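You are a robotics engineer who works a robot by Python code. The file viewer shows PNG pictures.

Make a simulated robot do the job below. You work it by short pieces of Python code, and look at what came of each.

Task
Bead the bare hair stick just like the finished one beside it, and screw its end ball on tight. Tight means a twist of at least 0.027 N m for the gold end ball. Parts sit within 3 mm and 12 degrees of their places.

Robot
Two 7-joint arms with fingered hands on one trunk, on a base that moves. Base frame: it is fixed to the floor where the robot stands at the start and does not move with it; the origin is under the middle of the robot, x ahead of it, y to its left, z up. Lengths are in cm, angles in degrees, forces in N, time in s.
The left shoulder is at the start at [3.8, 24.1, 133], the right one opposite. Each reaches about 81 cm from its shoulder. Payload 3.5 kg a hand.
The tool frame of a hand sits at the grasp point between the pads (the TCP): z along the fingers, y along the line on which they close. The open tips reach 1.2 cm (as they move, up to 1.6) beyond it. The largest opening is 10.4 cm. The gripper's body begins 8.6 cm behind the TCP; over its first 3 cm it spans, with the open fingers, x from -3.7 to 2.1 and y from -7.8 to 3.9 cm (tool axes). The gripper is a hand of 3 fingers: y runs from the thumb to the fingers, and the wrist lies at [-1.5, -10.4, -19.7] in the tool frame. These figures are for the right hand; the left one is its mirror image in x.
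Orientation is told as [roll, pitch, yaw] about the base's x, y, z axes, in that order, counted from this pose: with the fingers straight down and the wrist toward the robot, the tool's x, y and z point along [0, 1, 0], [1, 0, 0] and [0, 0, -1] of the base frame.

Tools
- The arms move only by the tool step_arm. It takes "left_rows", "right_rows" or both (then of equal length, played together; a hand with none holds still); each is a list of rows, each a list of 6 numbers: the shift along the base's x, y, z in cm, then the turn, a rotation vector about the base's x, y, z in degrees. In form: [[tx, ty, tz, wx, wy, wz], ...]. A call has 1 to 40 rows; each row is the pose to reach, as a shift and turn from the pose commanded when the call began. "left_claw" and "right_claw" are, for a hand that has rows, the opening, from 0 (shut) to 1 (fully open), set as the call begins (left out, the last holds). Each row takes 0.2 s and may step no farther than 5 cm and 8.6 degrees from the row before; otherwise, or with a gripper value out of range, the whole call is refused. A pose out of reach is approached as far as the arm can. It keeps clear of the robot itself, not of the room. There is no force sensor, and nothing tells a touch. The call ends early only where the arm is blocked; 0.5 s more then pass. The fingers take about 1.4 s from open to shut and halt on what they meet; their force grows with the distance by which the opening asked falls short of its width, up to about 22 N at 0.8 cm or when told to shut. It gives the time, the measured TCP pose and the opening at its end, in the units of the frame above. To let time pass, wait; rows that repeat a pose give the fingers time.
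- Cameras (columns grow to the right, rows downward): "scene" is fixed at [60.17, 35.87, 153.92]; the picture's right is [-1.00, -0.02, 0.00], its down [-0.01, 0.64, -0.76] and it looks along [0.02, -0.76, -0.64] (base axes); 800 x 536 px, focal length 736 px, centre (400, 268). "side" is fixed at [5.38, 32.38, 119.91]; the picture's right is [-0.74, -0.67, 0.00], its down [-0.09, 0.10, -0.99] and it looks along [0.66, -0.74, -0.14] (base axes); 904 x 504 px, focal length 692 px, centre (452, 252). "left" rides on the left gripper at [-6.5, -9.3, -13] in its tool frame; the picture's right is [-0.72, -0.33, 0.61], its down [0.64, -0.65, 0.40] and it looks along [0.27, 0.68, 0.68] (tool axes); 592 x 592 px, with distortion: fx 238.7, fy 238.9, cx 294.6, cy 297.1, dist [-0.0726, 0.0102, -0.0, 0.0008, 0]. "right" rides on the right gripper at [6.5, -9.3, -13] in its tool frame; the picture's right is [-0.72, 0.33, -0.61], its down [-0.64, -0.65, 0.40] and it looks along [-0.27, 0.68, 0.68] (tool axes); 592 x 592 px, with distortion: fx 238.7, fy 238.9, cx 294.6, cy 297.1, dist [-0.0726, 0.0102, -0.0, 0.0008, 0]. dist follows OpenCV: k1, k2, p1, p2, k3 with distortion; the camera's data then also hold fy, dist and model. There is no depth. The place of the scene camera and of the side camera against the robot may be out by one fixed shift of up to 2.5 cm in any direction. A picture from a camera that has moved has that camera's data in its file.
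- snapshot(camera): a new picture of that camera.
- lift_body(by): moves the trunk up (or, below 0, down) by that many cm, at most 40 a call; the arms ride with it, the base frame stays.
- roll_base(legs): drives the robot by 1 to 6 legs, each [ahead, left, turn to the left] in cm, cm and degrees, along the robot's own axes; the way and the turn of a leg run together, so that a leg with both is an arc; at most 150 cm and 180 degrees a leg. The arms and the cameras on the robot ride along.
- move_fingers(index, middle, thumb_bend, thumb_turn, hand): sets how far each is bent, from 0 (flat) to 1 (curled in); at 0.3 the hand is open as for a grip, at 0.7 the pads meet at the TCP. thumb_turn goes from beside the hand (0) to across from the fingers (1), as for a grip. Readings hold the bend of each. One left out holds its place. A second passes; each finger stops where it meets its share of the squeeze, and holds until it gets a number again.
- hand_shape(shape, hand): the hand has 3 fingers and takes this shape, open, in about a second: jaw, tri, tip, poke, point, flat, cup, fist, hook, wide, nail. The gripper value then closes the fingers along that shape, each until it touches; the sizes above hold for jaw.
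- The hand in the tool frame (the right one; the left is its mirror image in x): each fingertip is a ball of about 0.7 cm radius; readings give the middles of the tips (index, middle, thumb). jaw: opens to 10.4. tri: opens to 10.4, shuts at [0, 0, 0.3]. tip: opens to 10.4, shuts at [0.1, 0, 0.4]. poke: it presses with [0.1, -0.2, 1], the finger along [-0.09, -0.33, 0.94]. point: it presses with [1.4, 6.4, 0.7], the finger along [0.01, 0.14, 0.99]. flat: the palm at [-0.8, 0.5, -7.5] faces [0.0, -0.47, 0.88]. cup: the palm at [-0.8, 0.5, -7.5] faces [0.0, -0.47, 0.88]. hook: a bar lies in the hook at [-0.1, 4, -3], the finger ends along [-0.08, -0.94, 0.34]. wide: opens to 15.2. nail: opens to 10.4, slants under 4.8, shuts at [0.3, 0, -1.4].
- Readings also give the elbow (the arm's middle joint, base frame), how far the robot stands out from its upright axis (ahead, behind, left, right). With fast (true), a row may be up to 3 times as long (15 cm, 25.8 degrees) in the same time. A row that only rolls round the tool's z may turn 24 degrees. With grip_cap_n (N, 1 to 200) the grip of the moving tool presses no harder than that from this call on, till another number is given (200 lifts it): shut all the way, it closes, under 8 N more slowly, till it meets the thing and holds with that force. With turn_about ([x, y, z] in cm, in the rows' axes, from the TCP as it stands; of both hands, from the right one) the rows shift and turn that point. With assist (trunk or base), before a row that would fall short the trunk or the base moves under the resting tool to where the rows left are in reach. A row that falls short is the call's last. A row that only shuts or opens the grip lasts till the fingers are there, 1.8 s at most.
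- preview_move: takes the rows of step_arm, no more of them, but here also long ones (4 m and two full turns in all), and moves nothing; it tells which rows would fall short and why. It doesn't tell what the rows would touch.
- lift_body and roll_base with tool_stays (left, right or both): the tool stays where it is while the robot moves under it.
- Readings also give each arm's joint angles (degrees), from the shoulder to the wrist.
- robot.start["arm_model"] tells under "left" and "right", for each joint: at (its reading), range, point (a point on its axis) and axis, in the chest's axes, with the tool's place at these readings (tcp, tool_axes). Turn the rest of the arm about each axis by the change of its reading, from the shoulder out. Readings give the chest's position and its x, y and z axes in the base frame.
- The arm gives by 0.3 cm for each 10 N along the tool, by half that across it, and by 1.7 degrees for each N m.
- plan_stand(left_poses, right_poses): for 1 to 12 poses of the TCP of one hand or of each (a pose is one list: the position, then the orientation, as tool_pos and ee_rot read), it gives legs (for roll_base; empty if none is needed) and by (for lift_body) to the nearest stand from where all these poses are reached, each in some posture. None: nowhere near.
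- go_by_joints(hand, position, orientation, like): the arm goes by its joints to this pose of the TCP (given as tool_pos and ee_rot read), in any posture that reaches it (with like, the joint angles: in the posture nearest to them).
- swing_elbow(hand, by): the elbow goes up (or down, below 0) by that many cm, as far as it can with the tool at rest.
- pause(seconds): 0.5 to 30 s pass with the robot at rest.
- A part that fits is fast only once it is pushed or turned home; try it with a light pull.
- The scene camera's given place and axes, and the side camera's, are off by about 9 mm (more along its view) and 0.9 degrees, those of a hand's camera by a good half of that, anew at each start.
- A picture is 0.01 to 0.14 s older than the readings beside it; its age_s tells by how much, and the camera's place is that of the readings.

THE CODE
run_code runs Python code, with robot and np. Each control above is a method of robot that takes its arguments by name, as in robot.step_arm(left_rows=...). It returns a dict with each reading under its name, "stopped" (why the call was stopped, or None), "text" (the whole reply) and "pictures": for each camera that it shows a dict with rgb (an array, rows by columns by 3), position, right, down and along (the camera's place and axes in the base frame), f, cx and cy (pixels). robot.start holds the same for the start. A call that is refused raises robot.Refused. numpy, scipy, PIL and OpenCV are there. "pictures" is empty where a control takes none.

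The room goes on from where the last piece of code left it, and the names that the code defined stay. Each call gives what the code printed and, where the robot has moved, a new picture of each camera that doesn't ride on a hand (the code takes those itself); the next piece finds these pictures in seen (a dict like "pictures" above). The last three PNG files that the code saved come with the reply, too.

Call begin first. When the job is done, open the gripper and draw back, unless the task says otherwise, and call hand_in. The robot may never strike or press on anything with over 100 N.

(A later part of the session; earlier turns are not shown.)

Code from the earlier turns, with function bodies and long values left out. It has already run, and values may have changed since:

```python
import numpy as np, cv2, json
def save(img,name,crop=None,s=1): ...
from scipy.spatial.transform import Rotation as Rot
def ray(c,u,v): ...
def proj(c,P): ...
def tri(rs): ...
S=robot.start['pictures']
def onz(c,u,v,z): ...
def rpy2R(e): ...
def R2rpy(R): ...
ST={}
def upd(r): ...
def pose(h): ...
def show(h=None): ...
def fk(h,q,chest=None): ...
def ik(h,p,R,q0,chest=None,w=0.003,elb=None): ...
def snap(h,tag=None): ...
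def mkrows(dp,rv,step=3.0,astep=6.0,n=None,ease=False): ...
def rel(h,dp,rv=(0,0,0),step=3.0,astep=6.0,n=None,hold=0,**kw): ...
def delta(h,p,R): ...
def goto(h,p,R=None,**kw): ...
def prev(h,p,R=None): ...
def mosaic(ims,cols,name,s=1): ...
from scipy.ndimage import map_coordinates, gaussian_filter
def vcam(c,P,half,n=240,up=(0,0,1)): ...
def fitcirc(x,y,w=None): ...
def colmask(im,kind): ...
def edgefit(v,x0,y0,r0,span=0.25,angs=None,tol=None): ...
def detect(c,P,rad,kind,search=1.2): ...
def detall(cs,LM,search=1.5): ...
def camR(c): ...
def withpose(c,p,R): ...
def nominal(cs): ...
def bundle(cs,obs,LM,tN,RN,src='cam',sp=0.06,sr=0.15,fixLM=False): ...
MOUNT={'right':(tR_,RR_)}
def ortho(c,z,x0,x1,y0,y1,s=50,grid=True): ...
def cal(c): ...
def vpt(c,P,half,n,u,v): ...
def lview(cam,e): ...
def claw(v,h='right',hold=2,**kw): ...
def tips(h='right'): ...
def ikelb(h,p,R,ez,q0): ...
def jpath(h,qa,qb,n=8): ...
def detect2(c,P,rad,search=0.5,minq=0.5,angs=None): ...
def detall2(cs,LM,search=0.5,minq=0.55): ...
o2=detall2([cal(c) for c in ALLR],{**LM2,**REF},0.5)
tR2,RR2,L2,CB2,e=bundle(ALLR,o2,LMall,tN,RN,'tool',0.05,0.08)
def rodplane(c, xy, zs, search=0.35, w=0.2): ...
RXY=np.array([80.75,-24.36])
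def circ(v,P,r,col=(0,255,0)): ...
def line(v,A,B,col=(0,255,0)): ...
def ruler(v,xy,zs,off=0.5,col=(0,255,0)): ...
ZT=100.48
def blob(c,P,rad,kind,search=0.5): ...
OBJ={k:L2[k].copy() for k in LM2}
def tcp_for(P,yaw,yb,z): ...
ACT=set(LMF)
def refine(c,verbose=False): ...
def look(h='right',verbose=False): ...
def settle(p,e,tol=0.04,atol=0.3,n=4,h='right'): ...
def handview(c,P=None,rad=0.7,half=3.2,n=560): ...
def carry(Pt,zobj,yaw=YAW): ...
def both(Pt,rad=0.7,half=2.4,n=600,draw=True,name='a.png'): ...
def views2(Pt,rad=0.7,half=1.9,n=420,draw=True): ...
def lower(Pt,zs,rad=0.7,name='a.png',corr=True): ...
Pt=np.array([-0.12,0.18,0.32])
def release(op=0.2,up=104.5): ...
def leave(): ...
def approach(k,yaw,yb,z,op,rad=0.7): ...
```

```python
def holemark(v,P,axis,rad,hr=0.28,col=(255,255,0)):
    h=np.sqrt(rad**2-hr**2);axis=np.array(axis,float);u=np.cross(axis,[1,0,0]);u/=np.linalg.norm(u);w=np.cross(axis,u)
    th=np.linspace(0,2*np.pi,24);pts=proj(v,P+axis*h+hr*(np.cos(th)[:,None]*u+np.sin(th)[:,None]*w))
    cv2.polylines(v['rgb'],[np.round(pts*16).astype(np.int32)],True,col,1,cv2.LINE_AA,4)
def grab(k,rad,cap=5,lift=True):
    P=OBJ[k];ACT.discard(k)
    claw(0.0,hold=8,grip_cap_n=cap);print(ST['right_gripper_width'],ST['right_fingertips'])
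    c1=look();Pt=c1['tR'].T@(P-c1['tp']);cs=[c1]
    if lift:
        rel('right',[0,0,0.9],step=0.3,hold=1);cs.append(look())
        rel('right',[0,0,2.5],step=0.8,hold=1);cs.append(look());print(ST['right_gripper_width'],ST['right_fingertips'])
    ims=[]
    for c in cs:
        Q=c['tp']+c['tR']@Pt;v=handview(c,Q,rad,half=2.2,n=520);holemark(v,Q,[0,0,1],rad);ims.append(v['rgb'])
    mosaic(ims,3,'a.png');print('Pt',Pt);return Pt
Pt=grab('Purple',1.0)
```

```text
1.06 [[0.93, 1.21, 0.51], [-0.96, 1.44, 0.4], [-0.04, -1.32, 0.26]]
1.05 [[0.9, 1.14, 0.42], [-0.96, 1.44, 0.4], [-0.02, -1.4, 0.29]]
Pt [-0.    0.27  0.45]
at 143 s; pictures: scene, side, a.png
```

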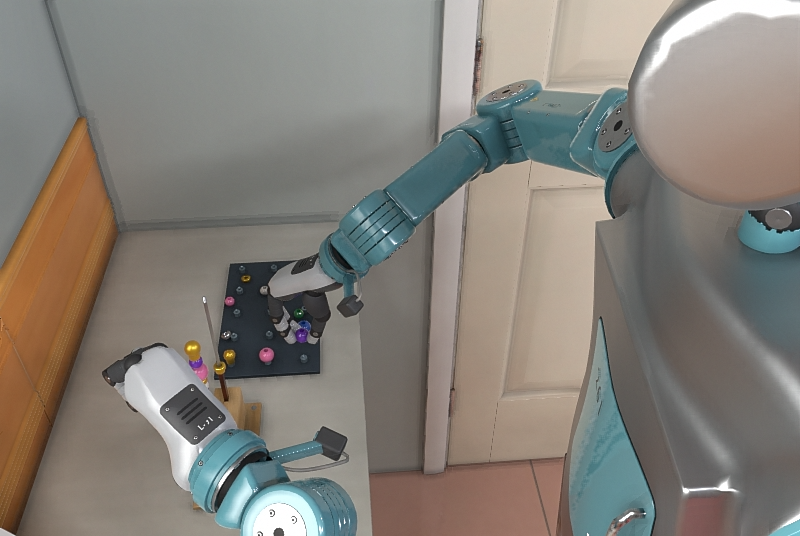

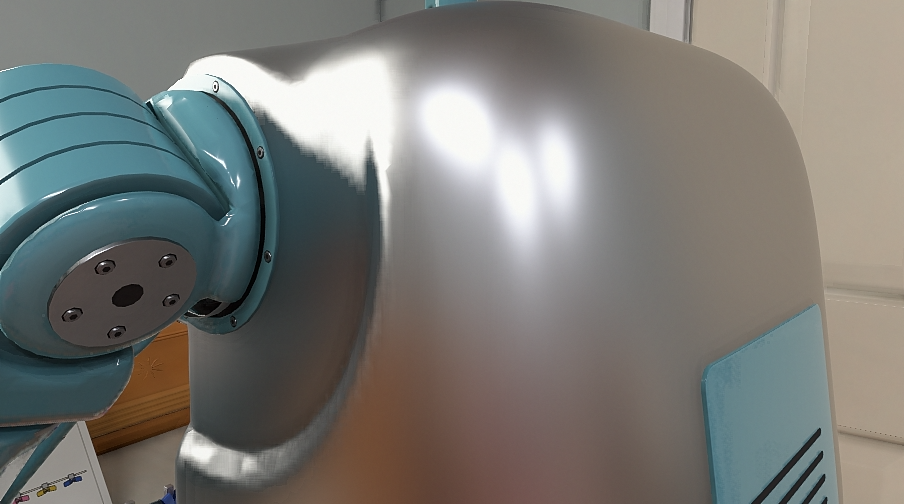

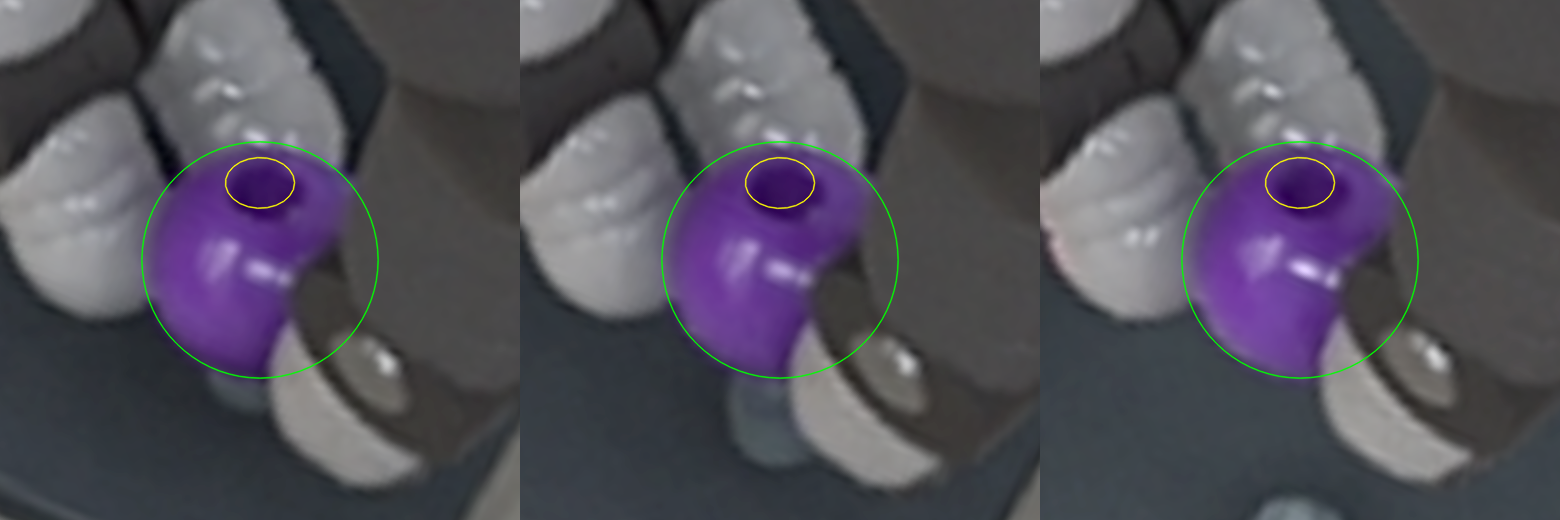

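```python
def shiftPt(Pt,right=0,down=0):
    # shift in the right camera's upright view, at constant height
    t=MOUNT['right'][0];a=Pt-t;a/=np.linalg.norm(a);r=np.cross(a,[0,0,-1.]);r/=np.linalg.norm(r);h=np.r_[a[:2],0]/np.linalg.norm(a[:2])
    return Pt+r*right-h*down/a[2]
Pt=shiftPt(Pt,0.06,0.03);print(Pt)
c=carry(Pt,102.3)
c,l,P=both(Pt,1.0);print(P)
```

```text
[-0.03  0.2   0.45]
settled 1 err [-0.06  0.04 -0.04] [0.04 0.08 0.2 ] 7
[ 80.78 -24.39 102.33]
at 149 s; pictures: scene, side, a.png
```

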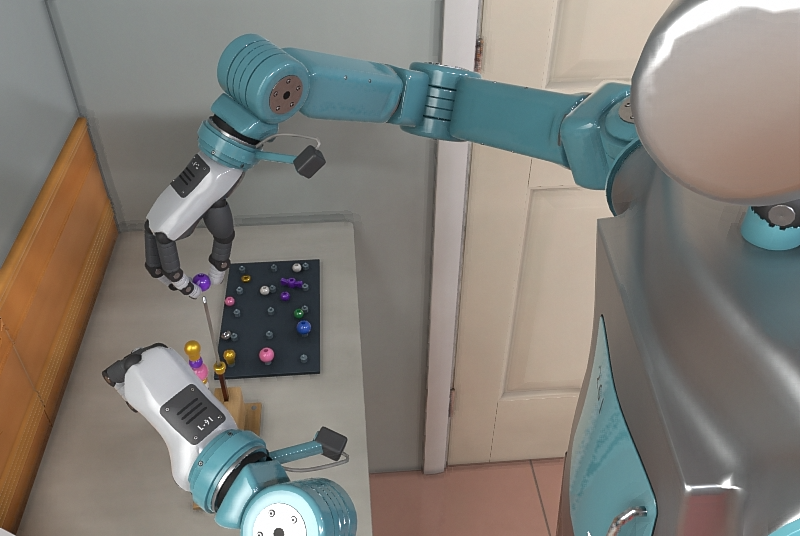

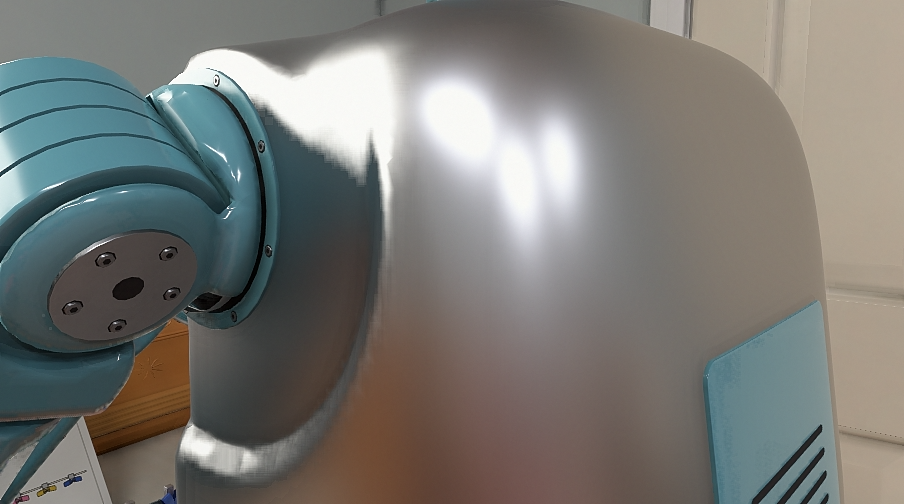

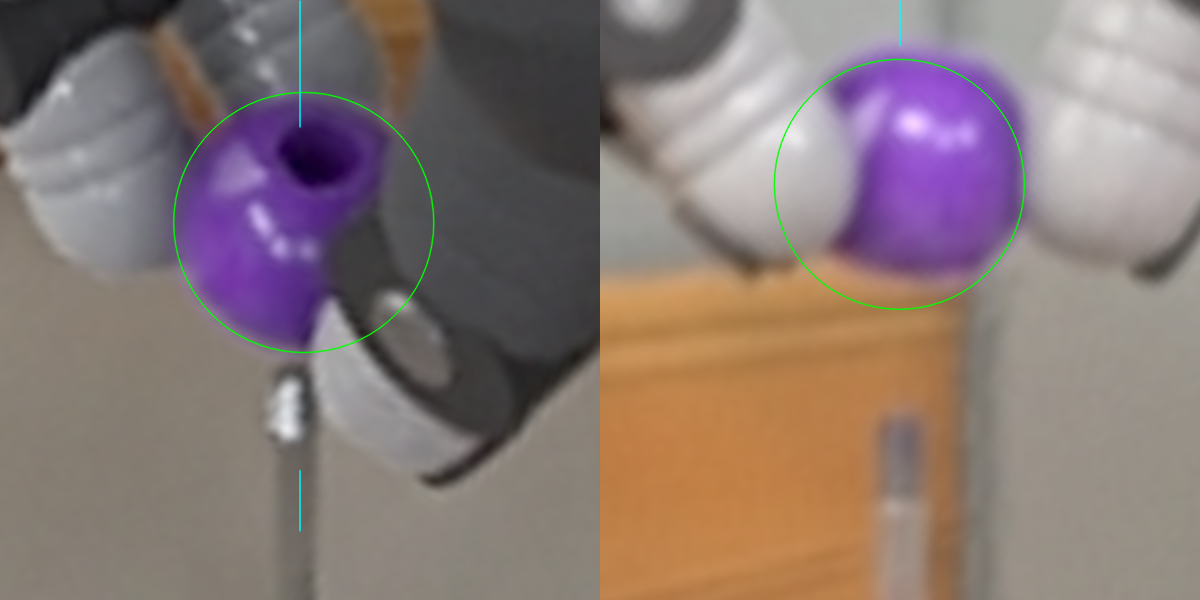

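```python
def fixedfit(c,P,rad,angs,search=0.25,kind=None):
    v=vcam(c,P,rad*1.35+search,300);sc=v['f']/v['d'];r=rad*sc
    im=gaussian_filter(v['rgb'].astype(float),(2,2,0));gy,gx=np.gradient(im,axis=(0,1))
    th=np.radians(angs);k=int(search*sc);g=np.arange(-k,k+1);X,Y=np.meshgrid(149.5+g,149.5+g)
    xs=np.clip(np.round(X[...,None]+r*np.cos(th)).astype(int),0,299);ys=np.clip(np.round(Y[...,None]+r*np.sin(th)).astype(int),0,299)
    s=np.sqrt(np.linalg.norm(gx[ys,xs]*np.cos(th)[:,None]+gy[ys,xs]*np.sin(th)[:,None],axis=-1)).sum(-1)
    j=np.unravel_index(s.argmax(),s.shape);return ray(v,X[j],Y[j])
AR=np.r_[np.arange(85,165,4),np.arange(200,310,4)];AL=np.r_[np.arange(25,70,4),np.arange(105,125,4),np.arange(230,255,4),np.arange(290,340,4)]
def findhole(c,B,rad,kind=None):
    v=vcam(c,B,rad*1.3,260);g=gaussian_filter(v['rgb'].astype(float).sum(2),1.5)
    best=(-1e9,);th=np.linspace(0,2*np.pi,28,endpoint=False);hr=0.28;h=np.sqrt(rad**2-hr**2)
    for ax in np.arange(-30,31,1.5):
        for ay in np.arange(-30,31,1.5):
            M=Rot.from_rotvec([ax,ay,0],degrees=True).as_matrix();ring=np.cos(th)[:,None]*M[:,0]+np.sin(th)[:,None]*M[:,1]
            a=proj(v,B+M[:,2]*h+ring*(hr-0.06));b=proj(v,B+M[:,2]*(h-0.02)+ring*(hr+0.08))
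            d=np.log(map_coordinates(g,b.T[::-1],order=1)+5)-np.log(map_coordinates(g,a.T[::-1],order=1)+5)
            s=np.clip(d,-0.15,0.35).mean()
            if s>best[0]: best=(s,ax,ay,M[:,2])
    return best
def measure(Pt,rad,name='a.png',hole=True):
    c=look('right');l=look('left');P=c['tp']+c['tR']@Pt
    B,e=tri([fixedfit(c,P,rad,AR),fixedfit(l,P+[0,0,0.08],rad,AL)])
    Pt2=c['tR'].T@(B-c['tp']);ax=np.array([0,0,1.])
    if hole: s,a,b,ax=findhole(c,B,rad);print('tilt about x,y',a,b,'score %.2f'%s)
    print('bead',B,e,'Pt',Pt2,'rod off R',rodplane(c,RXY,[98.0,99])[1][:,0],'L',rodplane(l,RXY,[98.0,99])[1][:,0])
    ims=[]
    for k in(c,l):
        v=vcam(k,np.r_[RXY,B[2]-0.5],2.2,600);v['rgb']=(255*(v['rgb']/255.)**0.8).astype(np.uint8)
        circ(v,B,rad);holemark(v,B,ax,rad)
        if k is l: holemark(v,B,-ax,rad)
        line(v,np.r_[RXY,ZT-0.8],np.r_[RXY,ZT-2.5],(0,255,255));ims.append(v['rgb'])
    mosaic(ims,2,name);return Pt2,c['tR'].T@ax,c,l
Pt2,axT,c,l=measure(Pt,1.0)
```

```text
tilt about x,y 0.0 -12.0 score 0.35
bead [ 80.72 -24.46 102.45] [0.0, 0.0] Pt [-0.02  0.1   0.34] rod off R [-0.02 -0.01] L [0.35 0.01]
at 149 s; pictures: a.png
```

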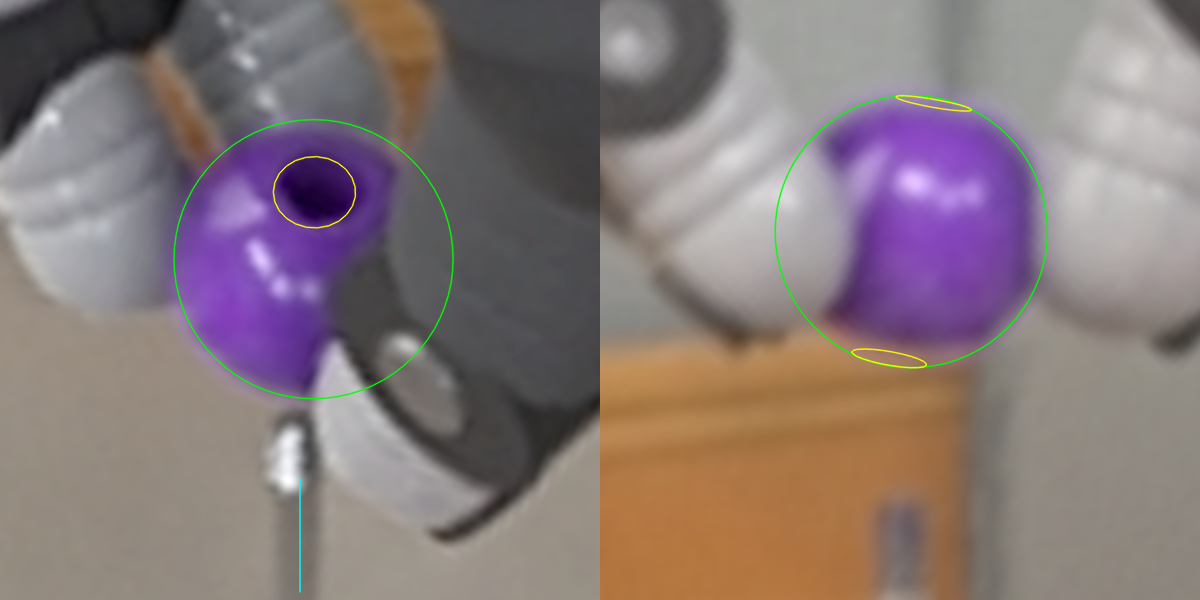

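```python
def holepos(c,B,rad,h0,hr=0.28,rng=0.4):
    v=vcam(c,B,rad*1.3,260);g=np.log(gaussian_filter(v['rgb'].astype(float).sum(2),1.5)+5)
    th=np.linspace(0,2*np.pi,28,endpoint=False);ring=np.c_[np.cos(th),np.sin(th),0*th]
    C=B+[0,0,h0];a=proj(v,C+ring*(hr-0.06));b=proj(v,C+ring*(hr+0.07));c0=proj(v,C);k=int(rng*v['f']/v['d'])
    X,Y=np.meshgrid(np.arange(-k,k+1),np.arange(-k,k+1))
    d=map_coordinates(g,[Y[...,None]+b[:,1],X[...,None]+b[:,0]],order=1)-map_coordinates(g,[Y[...,None]+a[:,1],X[...,None]+a[:,0]],order=1)
    s=np.clip(d,-0.15,0.35).mean(-1);j=np.unravel_index(s.argmax(),s.shape)
    return ray(v,c0[0]+X[j],c0[1]+Y[j]),s.max()
for k,rad,h0 in(('Purple',1,0.9),('Pink',1,0.9),('Blue',1,0.9),('purple',0.7,0.62),('pink',0.7,0.62),('white1',0.7,0.62),('white2',0.7,0.62),('green',0.7,0.62)):
    rs=[holepos(CB2[i],L2[k],rad,h0,rng=0.3) for i,kk,d in o2 if kk==k and np.linalg.norm(CB2[i]['position']-L2[k])<30]
    p,e=tri([r for r,s in rs if s>0.1]);print(k,p-L2[k],np.median(e),len(e))
```

```text
Purple [-0.   -0.02  0.99] 0.04 11
Pink [-0.02 -0.    1.02] 0.03 11
Blue [-0.01  0.02  0.93] 0.055 12
purple [0.   0.01 0.58] 0.04 12
pink [-0.06  0.06  0.6 ] 0.03 10
white1 [-0.02  0.04  0.55] 0.02 6
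white2 [-0.03  0.02  0.55] 0.025 12
green [-0.02  0.03  0.78] 0.05 15
at 149 s; pictures: none, as the robot has not moved
```

```python
def toolview(c,Pt,half=1.5,n=500,gam=0.55):
    t,R=MOUNT['right'];k=withpose(c,t,R);v=vcam(k,Pt,half,n,up=(0,0,-1));v['rgb']=(255*(v['rgb']/255.)**gam).astype(np.uint8);return v
a=snap('right');la=look('left');upd(robot.pause(seconds=6));b=snap('right');lb=look('left')
B=c['tp']+c['tR']@Pt2
ims=[toolview(a,Pt2)['rgb'],toolview(b,Pt2)['rgb'],vcam(la,B,1.5,500)['rgb'],vcam(lb,B,1.5,500)['rgb']]
sc=robot.snapshot(camera='scene')['pictures']['scene']['rgb']
ims.append(cv2.resize(sc[263:313,178:228],(500,500),interpolation=cv2.INTER_CUBIC))
ims.append(cv2.resize(S['scene']['rgb'][330:380,278:328],(500,500),interpolation=cv2.INTER_CUBIC))
mosaic(ims,3,'a.png');print(ST['right_fingertips'])
```

```text
[[0.88, 1.16, 0.47], [-0.85, 1.36, 0.34], [-0.04, -1.42, 0.28]]
at 155 s; pictures: scene, side, a.png
```

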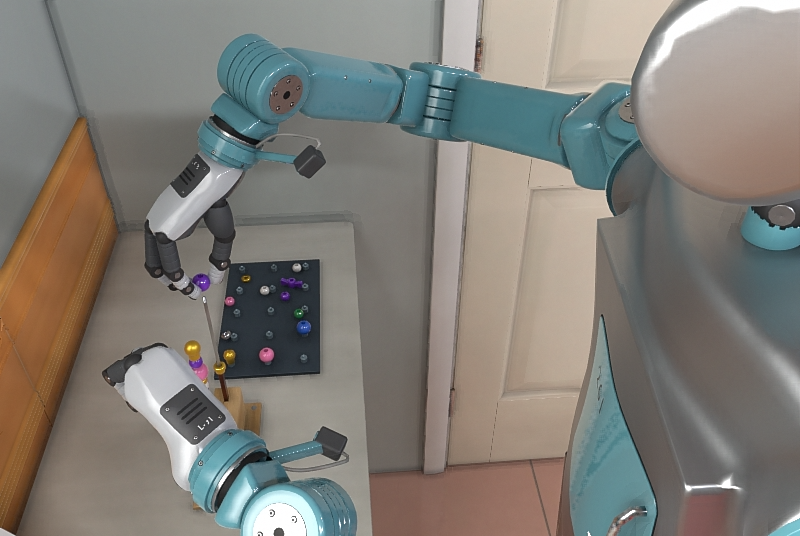

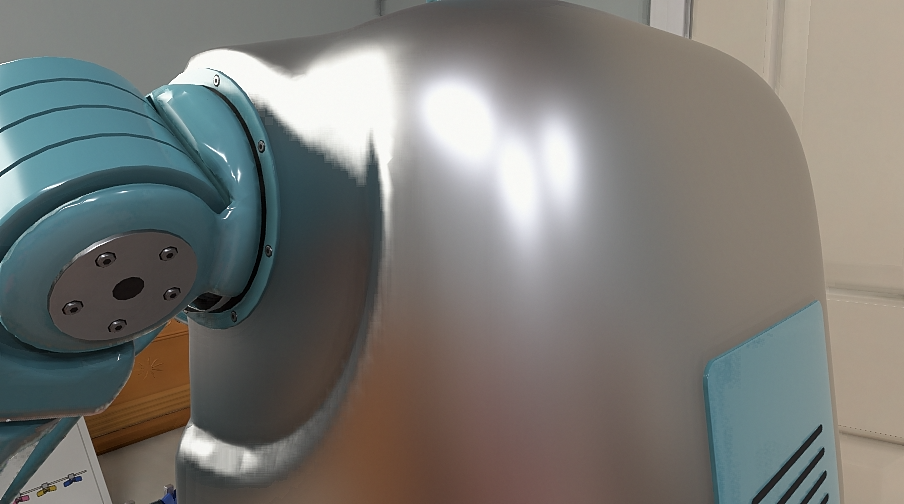

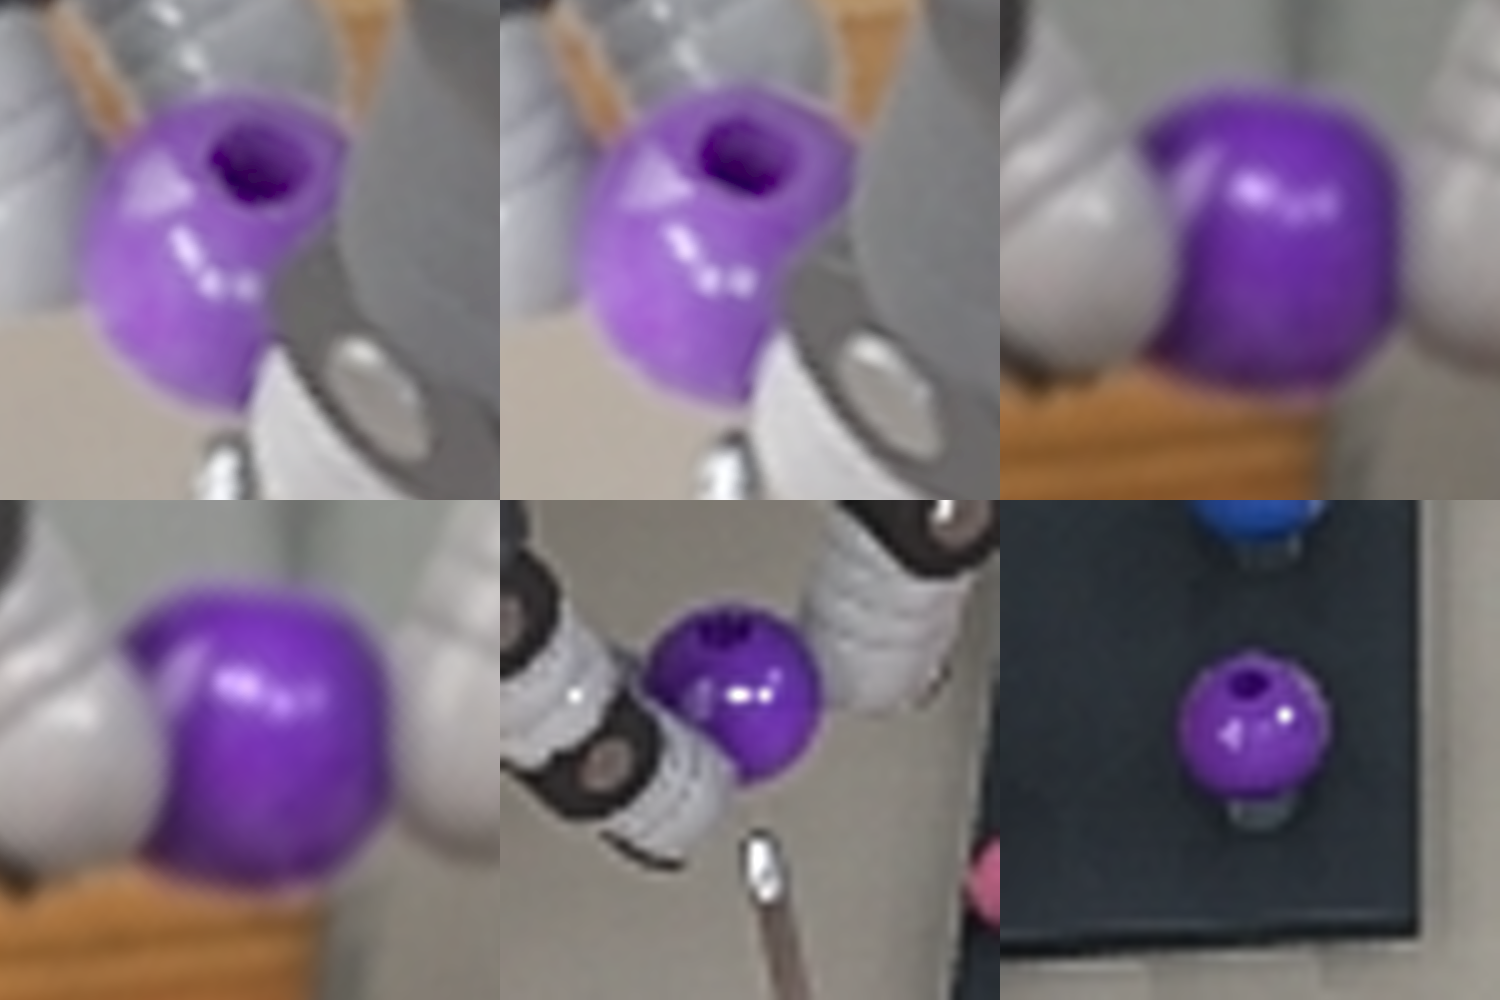

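```python
def meas(Pt,rad):
    c=look('right');l=look('left');P=c['tp']+c['tR']@Pt
    B,e=tri([fixedfit(c,P,rad,AR,0.18),fixedfit(l,P,rad,AL,0.18)])
    if max(e)>0.07: print('  (poor fit',e,')');B=P
    return c['tR'].T@(B-c['tp']),B,c,l
def panel(c,l,B,rad,half=1.9,n=420):
    ims=[]
    for k in(c,l):
        v=vcam(k,np.r_[RXY,B[2]-0.3],half,n);v['rgb']=(255*(v['rgb']/255.)**0.7).astype(np.uint8)
        circ(v,B,rad);line(v,np.r_[RXY,B[2]-1.7],np.r_[RXY,B[2]-3.5],(0,255,255));line(v,np.r_[RXY,B[2]+1.3],np.r_[RXY,B[2]+2.5],(0,255,255));ims.append(v['rgb'])
    return ims
def thread(Pt,zs,rad,name='a.png',rv=None,guard=0.22):
    top=[];bot=[];Pt,B,c,l=meas(Pt,rad)
    for z in zs:
        d=np.r_[RXY,z]-B
        if rv is not None: rel('right',d,rv,step=0.2,astep=1.5,hold=1);rv=None
        else: rel('right',d,step=0.2,hold=1)
        Pn,B,c,l=meas(Pt,rad);ims=panel(c,l,B,rad);top.append(ims[0]);bot.append(ims[1])
        print(z,'bead',B,'Pt',Pn,'w',ST['right_gripper_width'],ST['right_fingertips'])
        big=np.linalg.norm(Pn-Pt)>guard or B[2]-z>0.25;Pt=Pn
        if big: print('SHIFT, halted');break
    mosaic(top+bot,len(top),name);return Pt,not big
Pt,ok=thread(Pt2,[101.8,101.55,101.15,100.7],1.0,rv=[0,4,0])
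```

```text
101.8 bead [ 80.66 -24.43 101.7 ] Pt [-0.04  0.17  0.34] w 1.13 [[0.88, 1.16, 0.47], [-0.85, 1.36, 0.34], [-0.04, -1.42, 0.28]]
101.55 bead [ 80.82 -24.4  101.55] Pt [-0.05  0.2   0.37] w 1.13 [[0.88, 1.16, 0.47], [-0.85, 1.36, 0.34], [-0.04, -1.42, 0.28]]
101.15 bead [ 80.75 -24.47 101.15] Pt [-0.06  0.08  0.33] w 0.98 [[0.84, 1.24, 0.39], [-0.85, 1.36, 0.34], [-0.19, -1.5, 0.31]]
100.7 bead [ 80.81 -24.3  100.65] Pt [-0.08  0.11  0.34] w 0.99 [[0.84, 1.24, 0.39], [-0.85, 1.36, 0.34], [-0.19, -1.39, 0.27]]
at 159 s; pictures: scene, side, a.png
```

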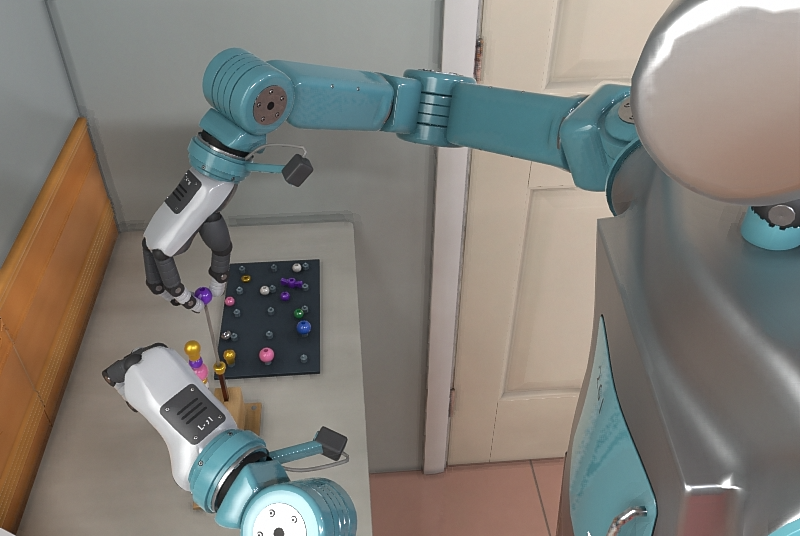

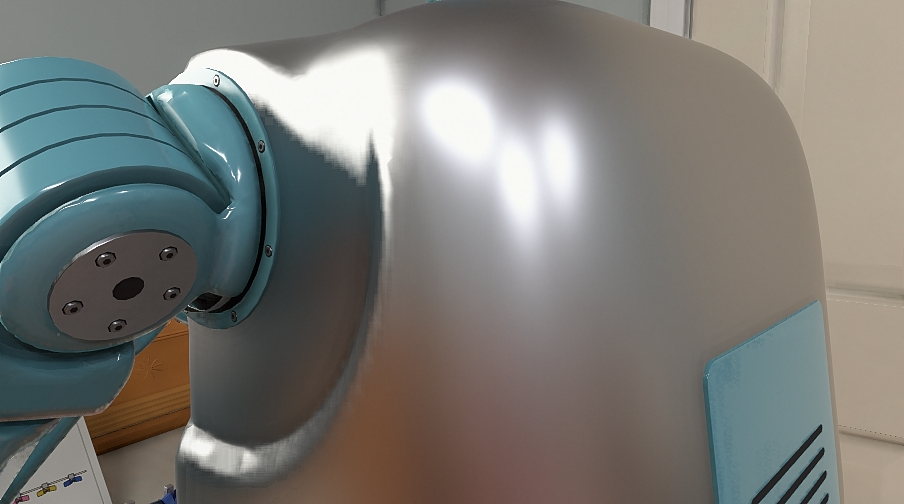

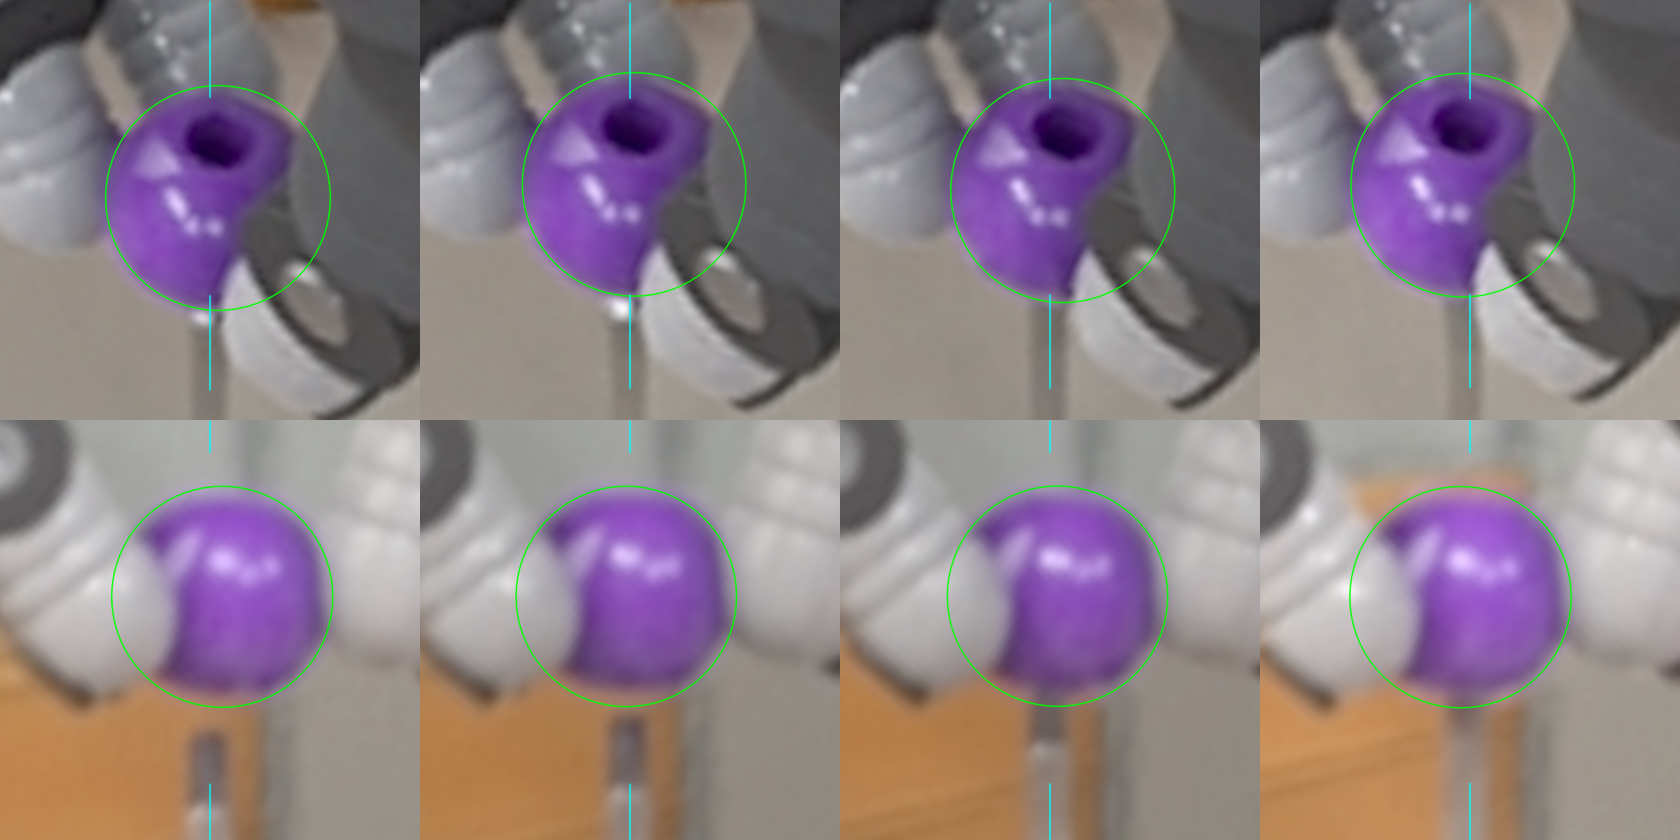

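```python
Pt,ok=thread(Pt,[100.1,99.4,98.4],1.0)
def sticks(name='b.png'):
    c=look('right');v=vcam(c,[80.5,-22,94],8.5,800);l=look('left');w=vcam(l,[80.4,-21,95.5],8.5,800);mosaic([v['rgb'],w['rgb']],2,name)
def release(op=0.2,up=104.5):
    claw(op,hold=5)
    c=look()
    rel('right',[0,0,up-c['tp'][2]],step=1.2,hold=1)
    goto('right',[79,-33,104],[0,0,25],step=2.5);goto('right',[79,-36,96],[0,0,25],step=2.5,hold=1);sticks()
if ok: release(0.27)
```

```text
100.1 bead [ 80.74 -24.34 100.11] Pt [-0.1   0.16  0.37] w 0.98 [[0.84, 1.24, 0.39], [-0.92, 1.34, 0.41], [-0.05, -1.42, 0.29]]
99.4 bead [ 80.72 -24.28  99.46] Pt [0.   0.15 0.33] w 0.91 [[0.84, 1.26, 0.35], [-0.81, 1.41, 0.44], [-0.12, -1.42, 0.38]]
98.4 bead [ 80.74 -24.37  98.38] Pt [0.03 0.19 0.35] w 1.05 [[0.84, 1.26, 0.35], [-0.81, 1.41, 0.44], [0.01, -1.4, 0.36]]
at 168 s; pictures: scene, side, a.png, b.png
```

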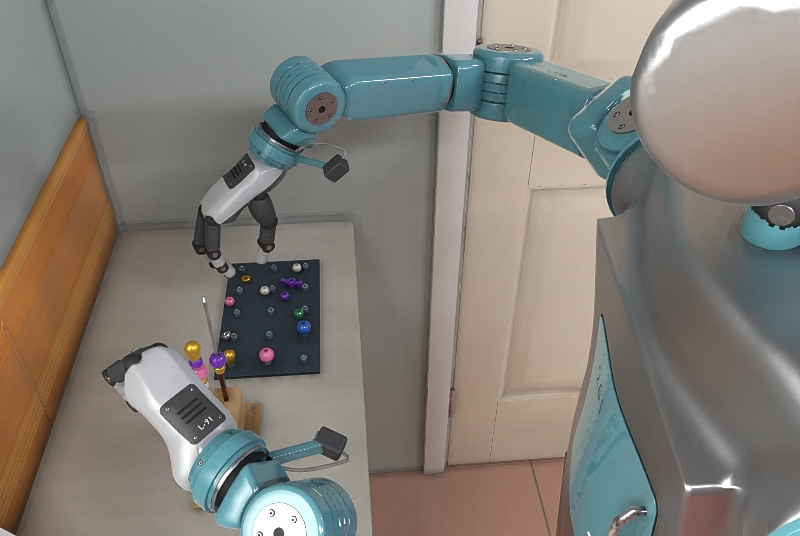

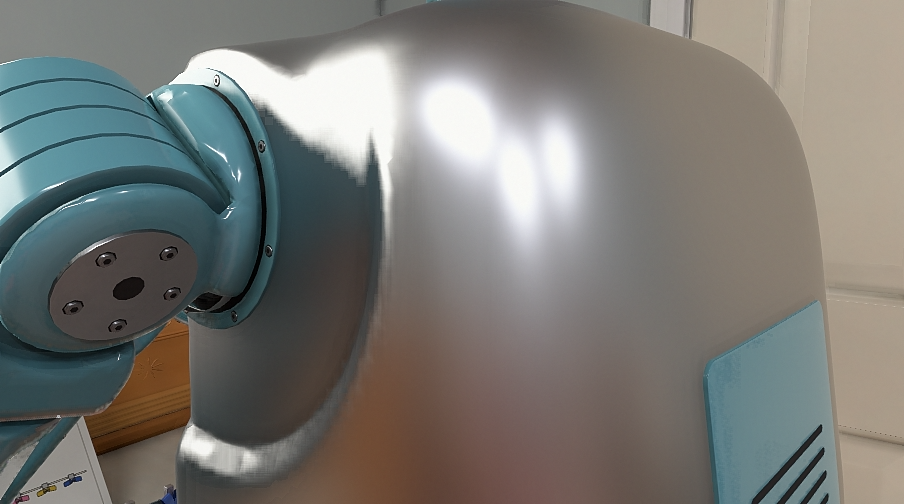

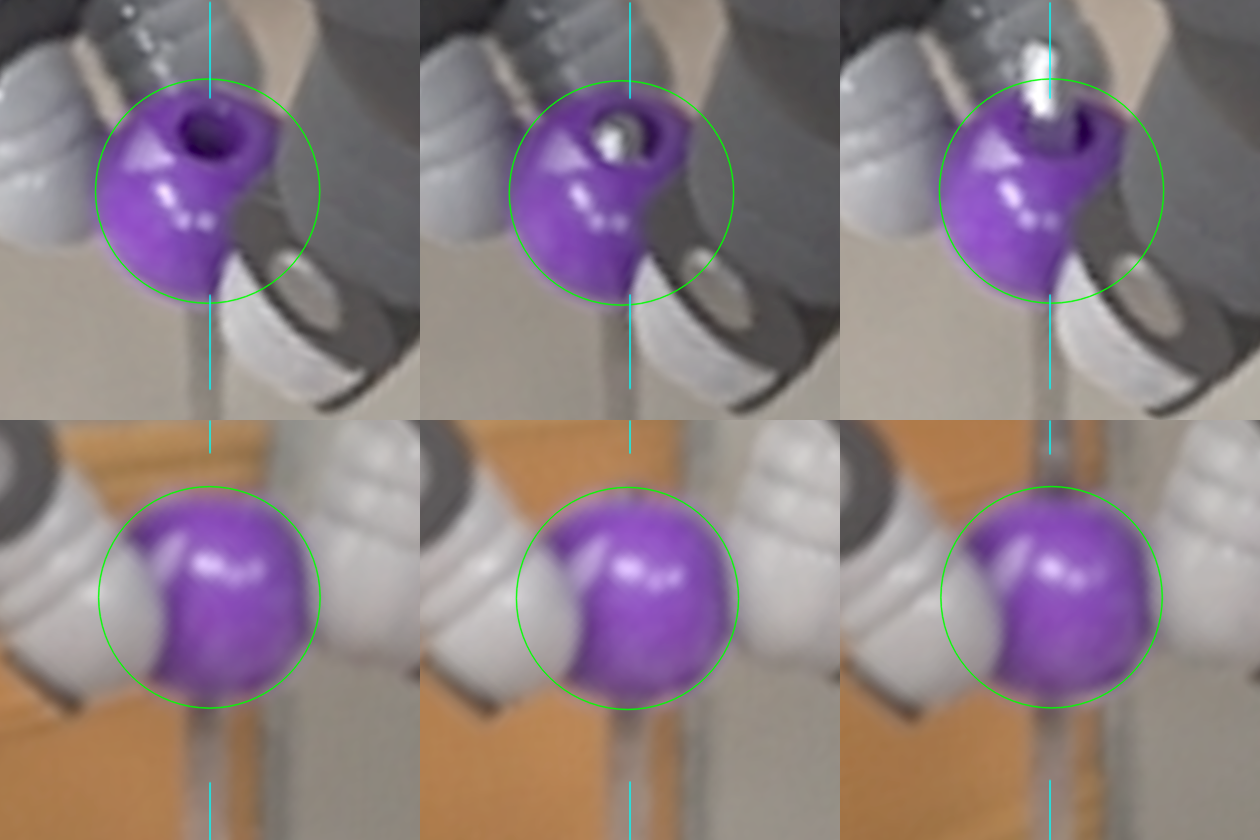

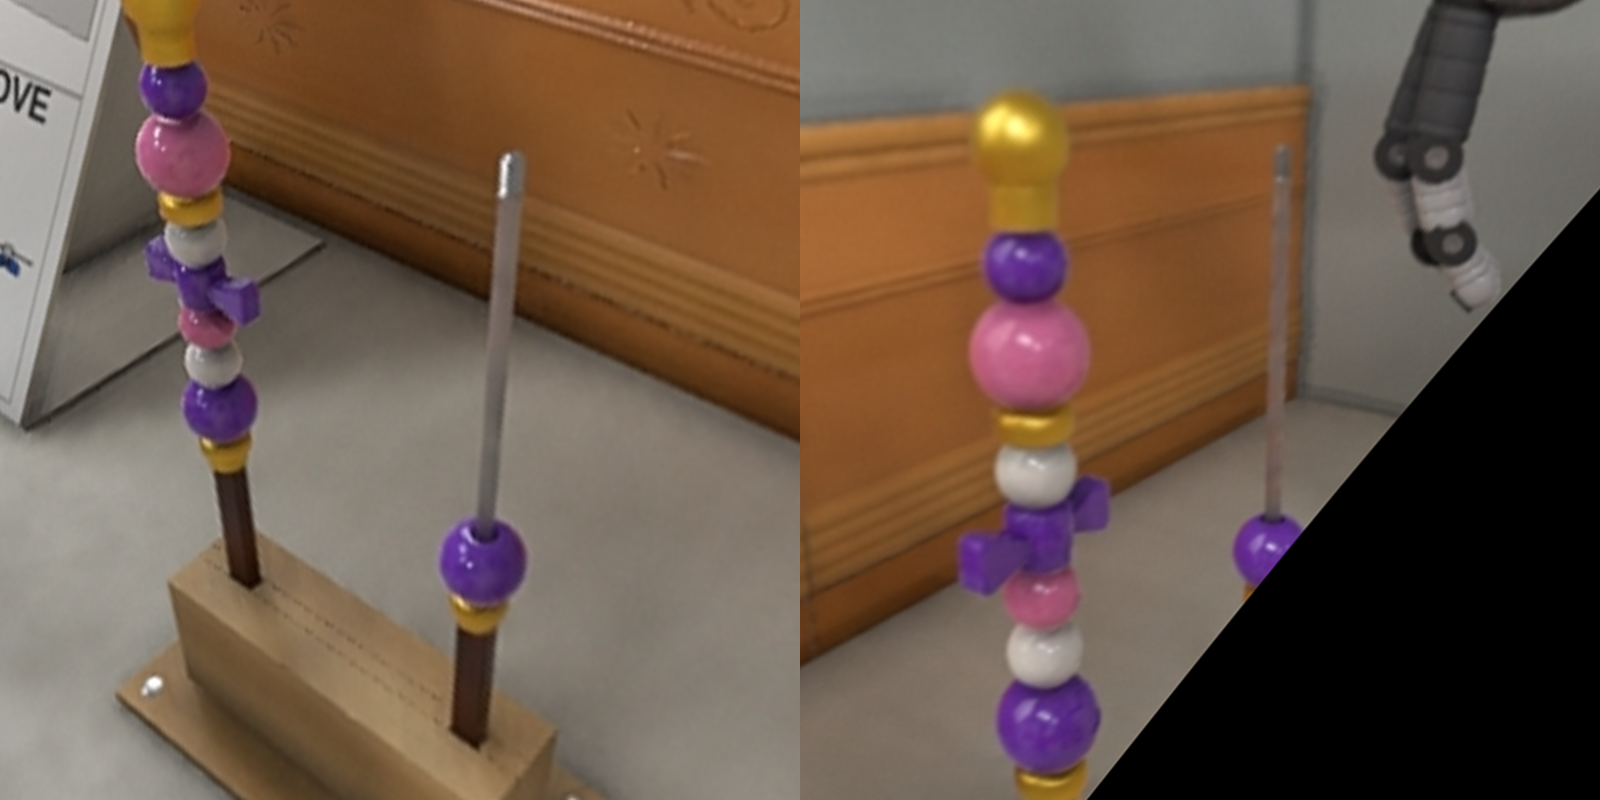

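```python
PEGS=np.array([(83.3,-39.45),(83.8,-44.45),(84.25,-49.4),(84.75,-54.4),(78.35,-39.9),(78.85,-44.9),(79.28,-49.87),(79.78,-54.9),(73.87,-45.4),(74.35,-50.35),(74.82,-55.35)])
def clear(k,yaw,a=(1.68,1.78),yb=0.2,others=()):
    R=rpy2R([0,0,yaw]);p=tcp_for(OBJ[k],yaw,yb,0);out=[]
    for ya,yt in(a,(1.0,1.15)):
        T_=np.array([[0.92,ya,0],[-0.92,ya,0],[0,-yt,0],[0.92,ya+0.35,0],[-0.92,ya+0.35,0],[0,-yt-0.25,0]])@R.T+p
        rr=np.array([.68,.68,.82]*2)
        ob=[(q,0.5) for q in PEGS]+[(OBJ[o][:2],0.7) for o in others]
        out.append(min(np.min(np.linalg.norm(T_[:,:2]-q,axis=1)-rr-r) for q,r in ob))
    return np.round(out,2)
for y in(-30,-40,-45,-50,-60): print(y,clear('white2',y,others=['purple']),clear('white1',y))
for y in range(-60,61,15): print(y,'pink',clear('pink',y),'gold2',clear('gold2',y),'purple',clear('purple',y,others=['green']))
c=approach('white2',-45,0.2,79.75,0.19,0.7)
```

```text
-30 [-0.16  0.  ] [ 0.31 -0.04]
-40 [0.07 0.1 ] [0.5  0.17]
-45 [0.22 0.01] [0.58 0.2 ]
-50 [ 0.39 -0.09] [0.7 0.1]
-60 [ 0.35 -0.29] [ 0.53 -0.1 ]
-60 pink [-0.83 -0.22] gold2 [-0.39  0.13] purple [-0.3   0.38]
-45 pink [-0.67 -0.16] gold2 [-0.86 -0.18] purple [0.08 0.68]
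-30 pink [-0.14  0.11] gold2 [-0.69 -0.33] purple [-0.13  0.53]
-15 pink [0.44 0.49] gold2 [-0.26 -0.22] purple [-0.36  0.29]
0 pink [0.95 0.9 ] gold2 [0.17 0.05] purple [-0.16  0.22]
15 pink [1.05 1.04] gold2 [0.59 0.28] purple [0.28 0.35]
30 pink [0.51 0.63] gold2 [0.18 0.31] purple [0.18 0.62]
45 pink [-0.06  0.28] gold2 [-0.23  0.23] purple [0.1  0.72]
60 pink [-0.52  0.05] gold2 [-0.32  0.35] purple [0.38 0.87]
settled 1 err [-0.03 -0.   -0.04] [-0.13 -0.29 -0.28] 5
settled 1 err [-0.03  0.06 -0.04] [0.44 0.27 0.21] 4
at [ 80.2  -49.14  79.77] want [ 80.26 -49.08  79.75] [ -0.04  -0.5  -45.26] elbow [46.17, -52.8, 105.24]
at 176 s; pictures: scene, side, a.png
```

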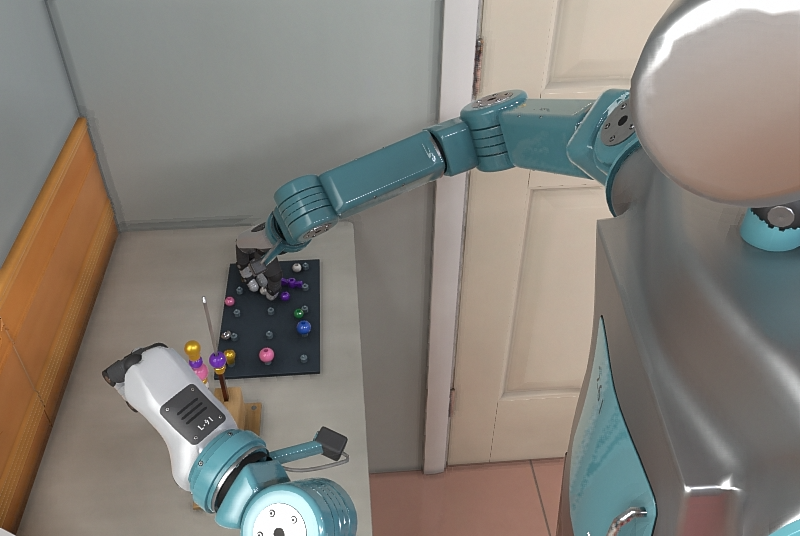

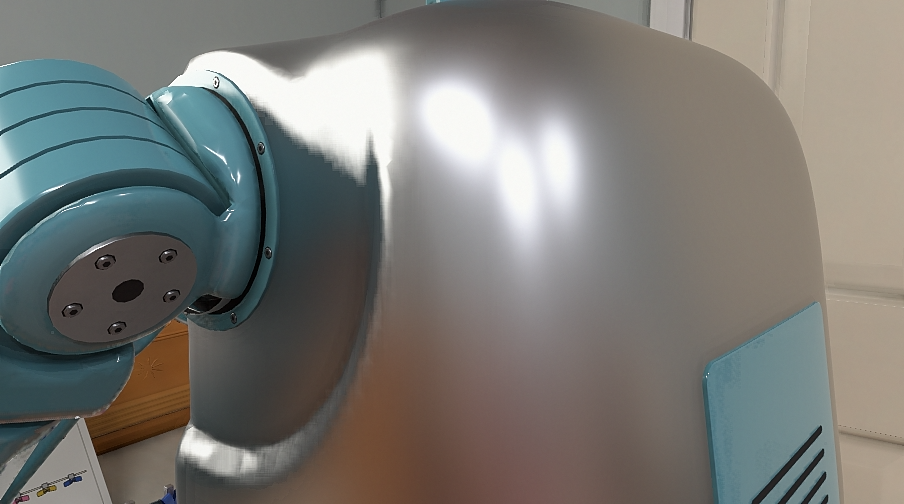

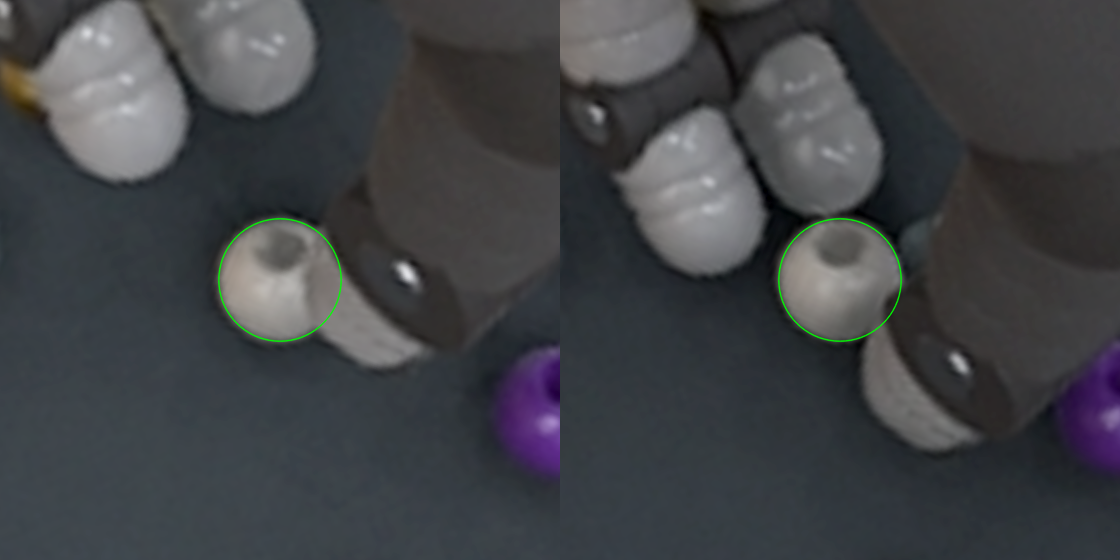

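```python
def holemark(v,P,axis,rad,hr=0.28,col=(255,255,0)):
    h=0.94 if rad>0.9 else 0.61;axis=np.array(axis,float);u=np.cross(axis,[1,0,0]);u/=np.linalg.norm(u);w=np.cross(axis,u)
    th=np.linspace(0,2*np.pi,24);pts=proj(v,P+axis*h+hr*(np.cos(th)[:,None]*u+np.sin(th)[:,None]*w))
    cv2.polylines(v['rgb'],[np.round(pts*16).astype(np.int32)],True,col,1,cv2.LINE_AA,4)
Pt=grab('white2',0.7,cap=4)
```

```text
0.29 [[0.92, 0.91, 0.43], [-0.91, 0.9, 0.45], [-0.01, -0.97, 0.29]]
0.24 [[0.92, 0.91, 0.43], [-0.9, 0.84, 0.4], [-0.01, -0.97, 0.29]]
Pt [0.07 0.2  0.7 ]
at 181 s; pictures: scene, side, a.png
```

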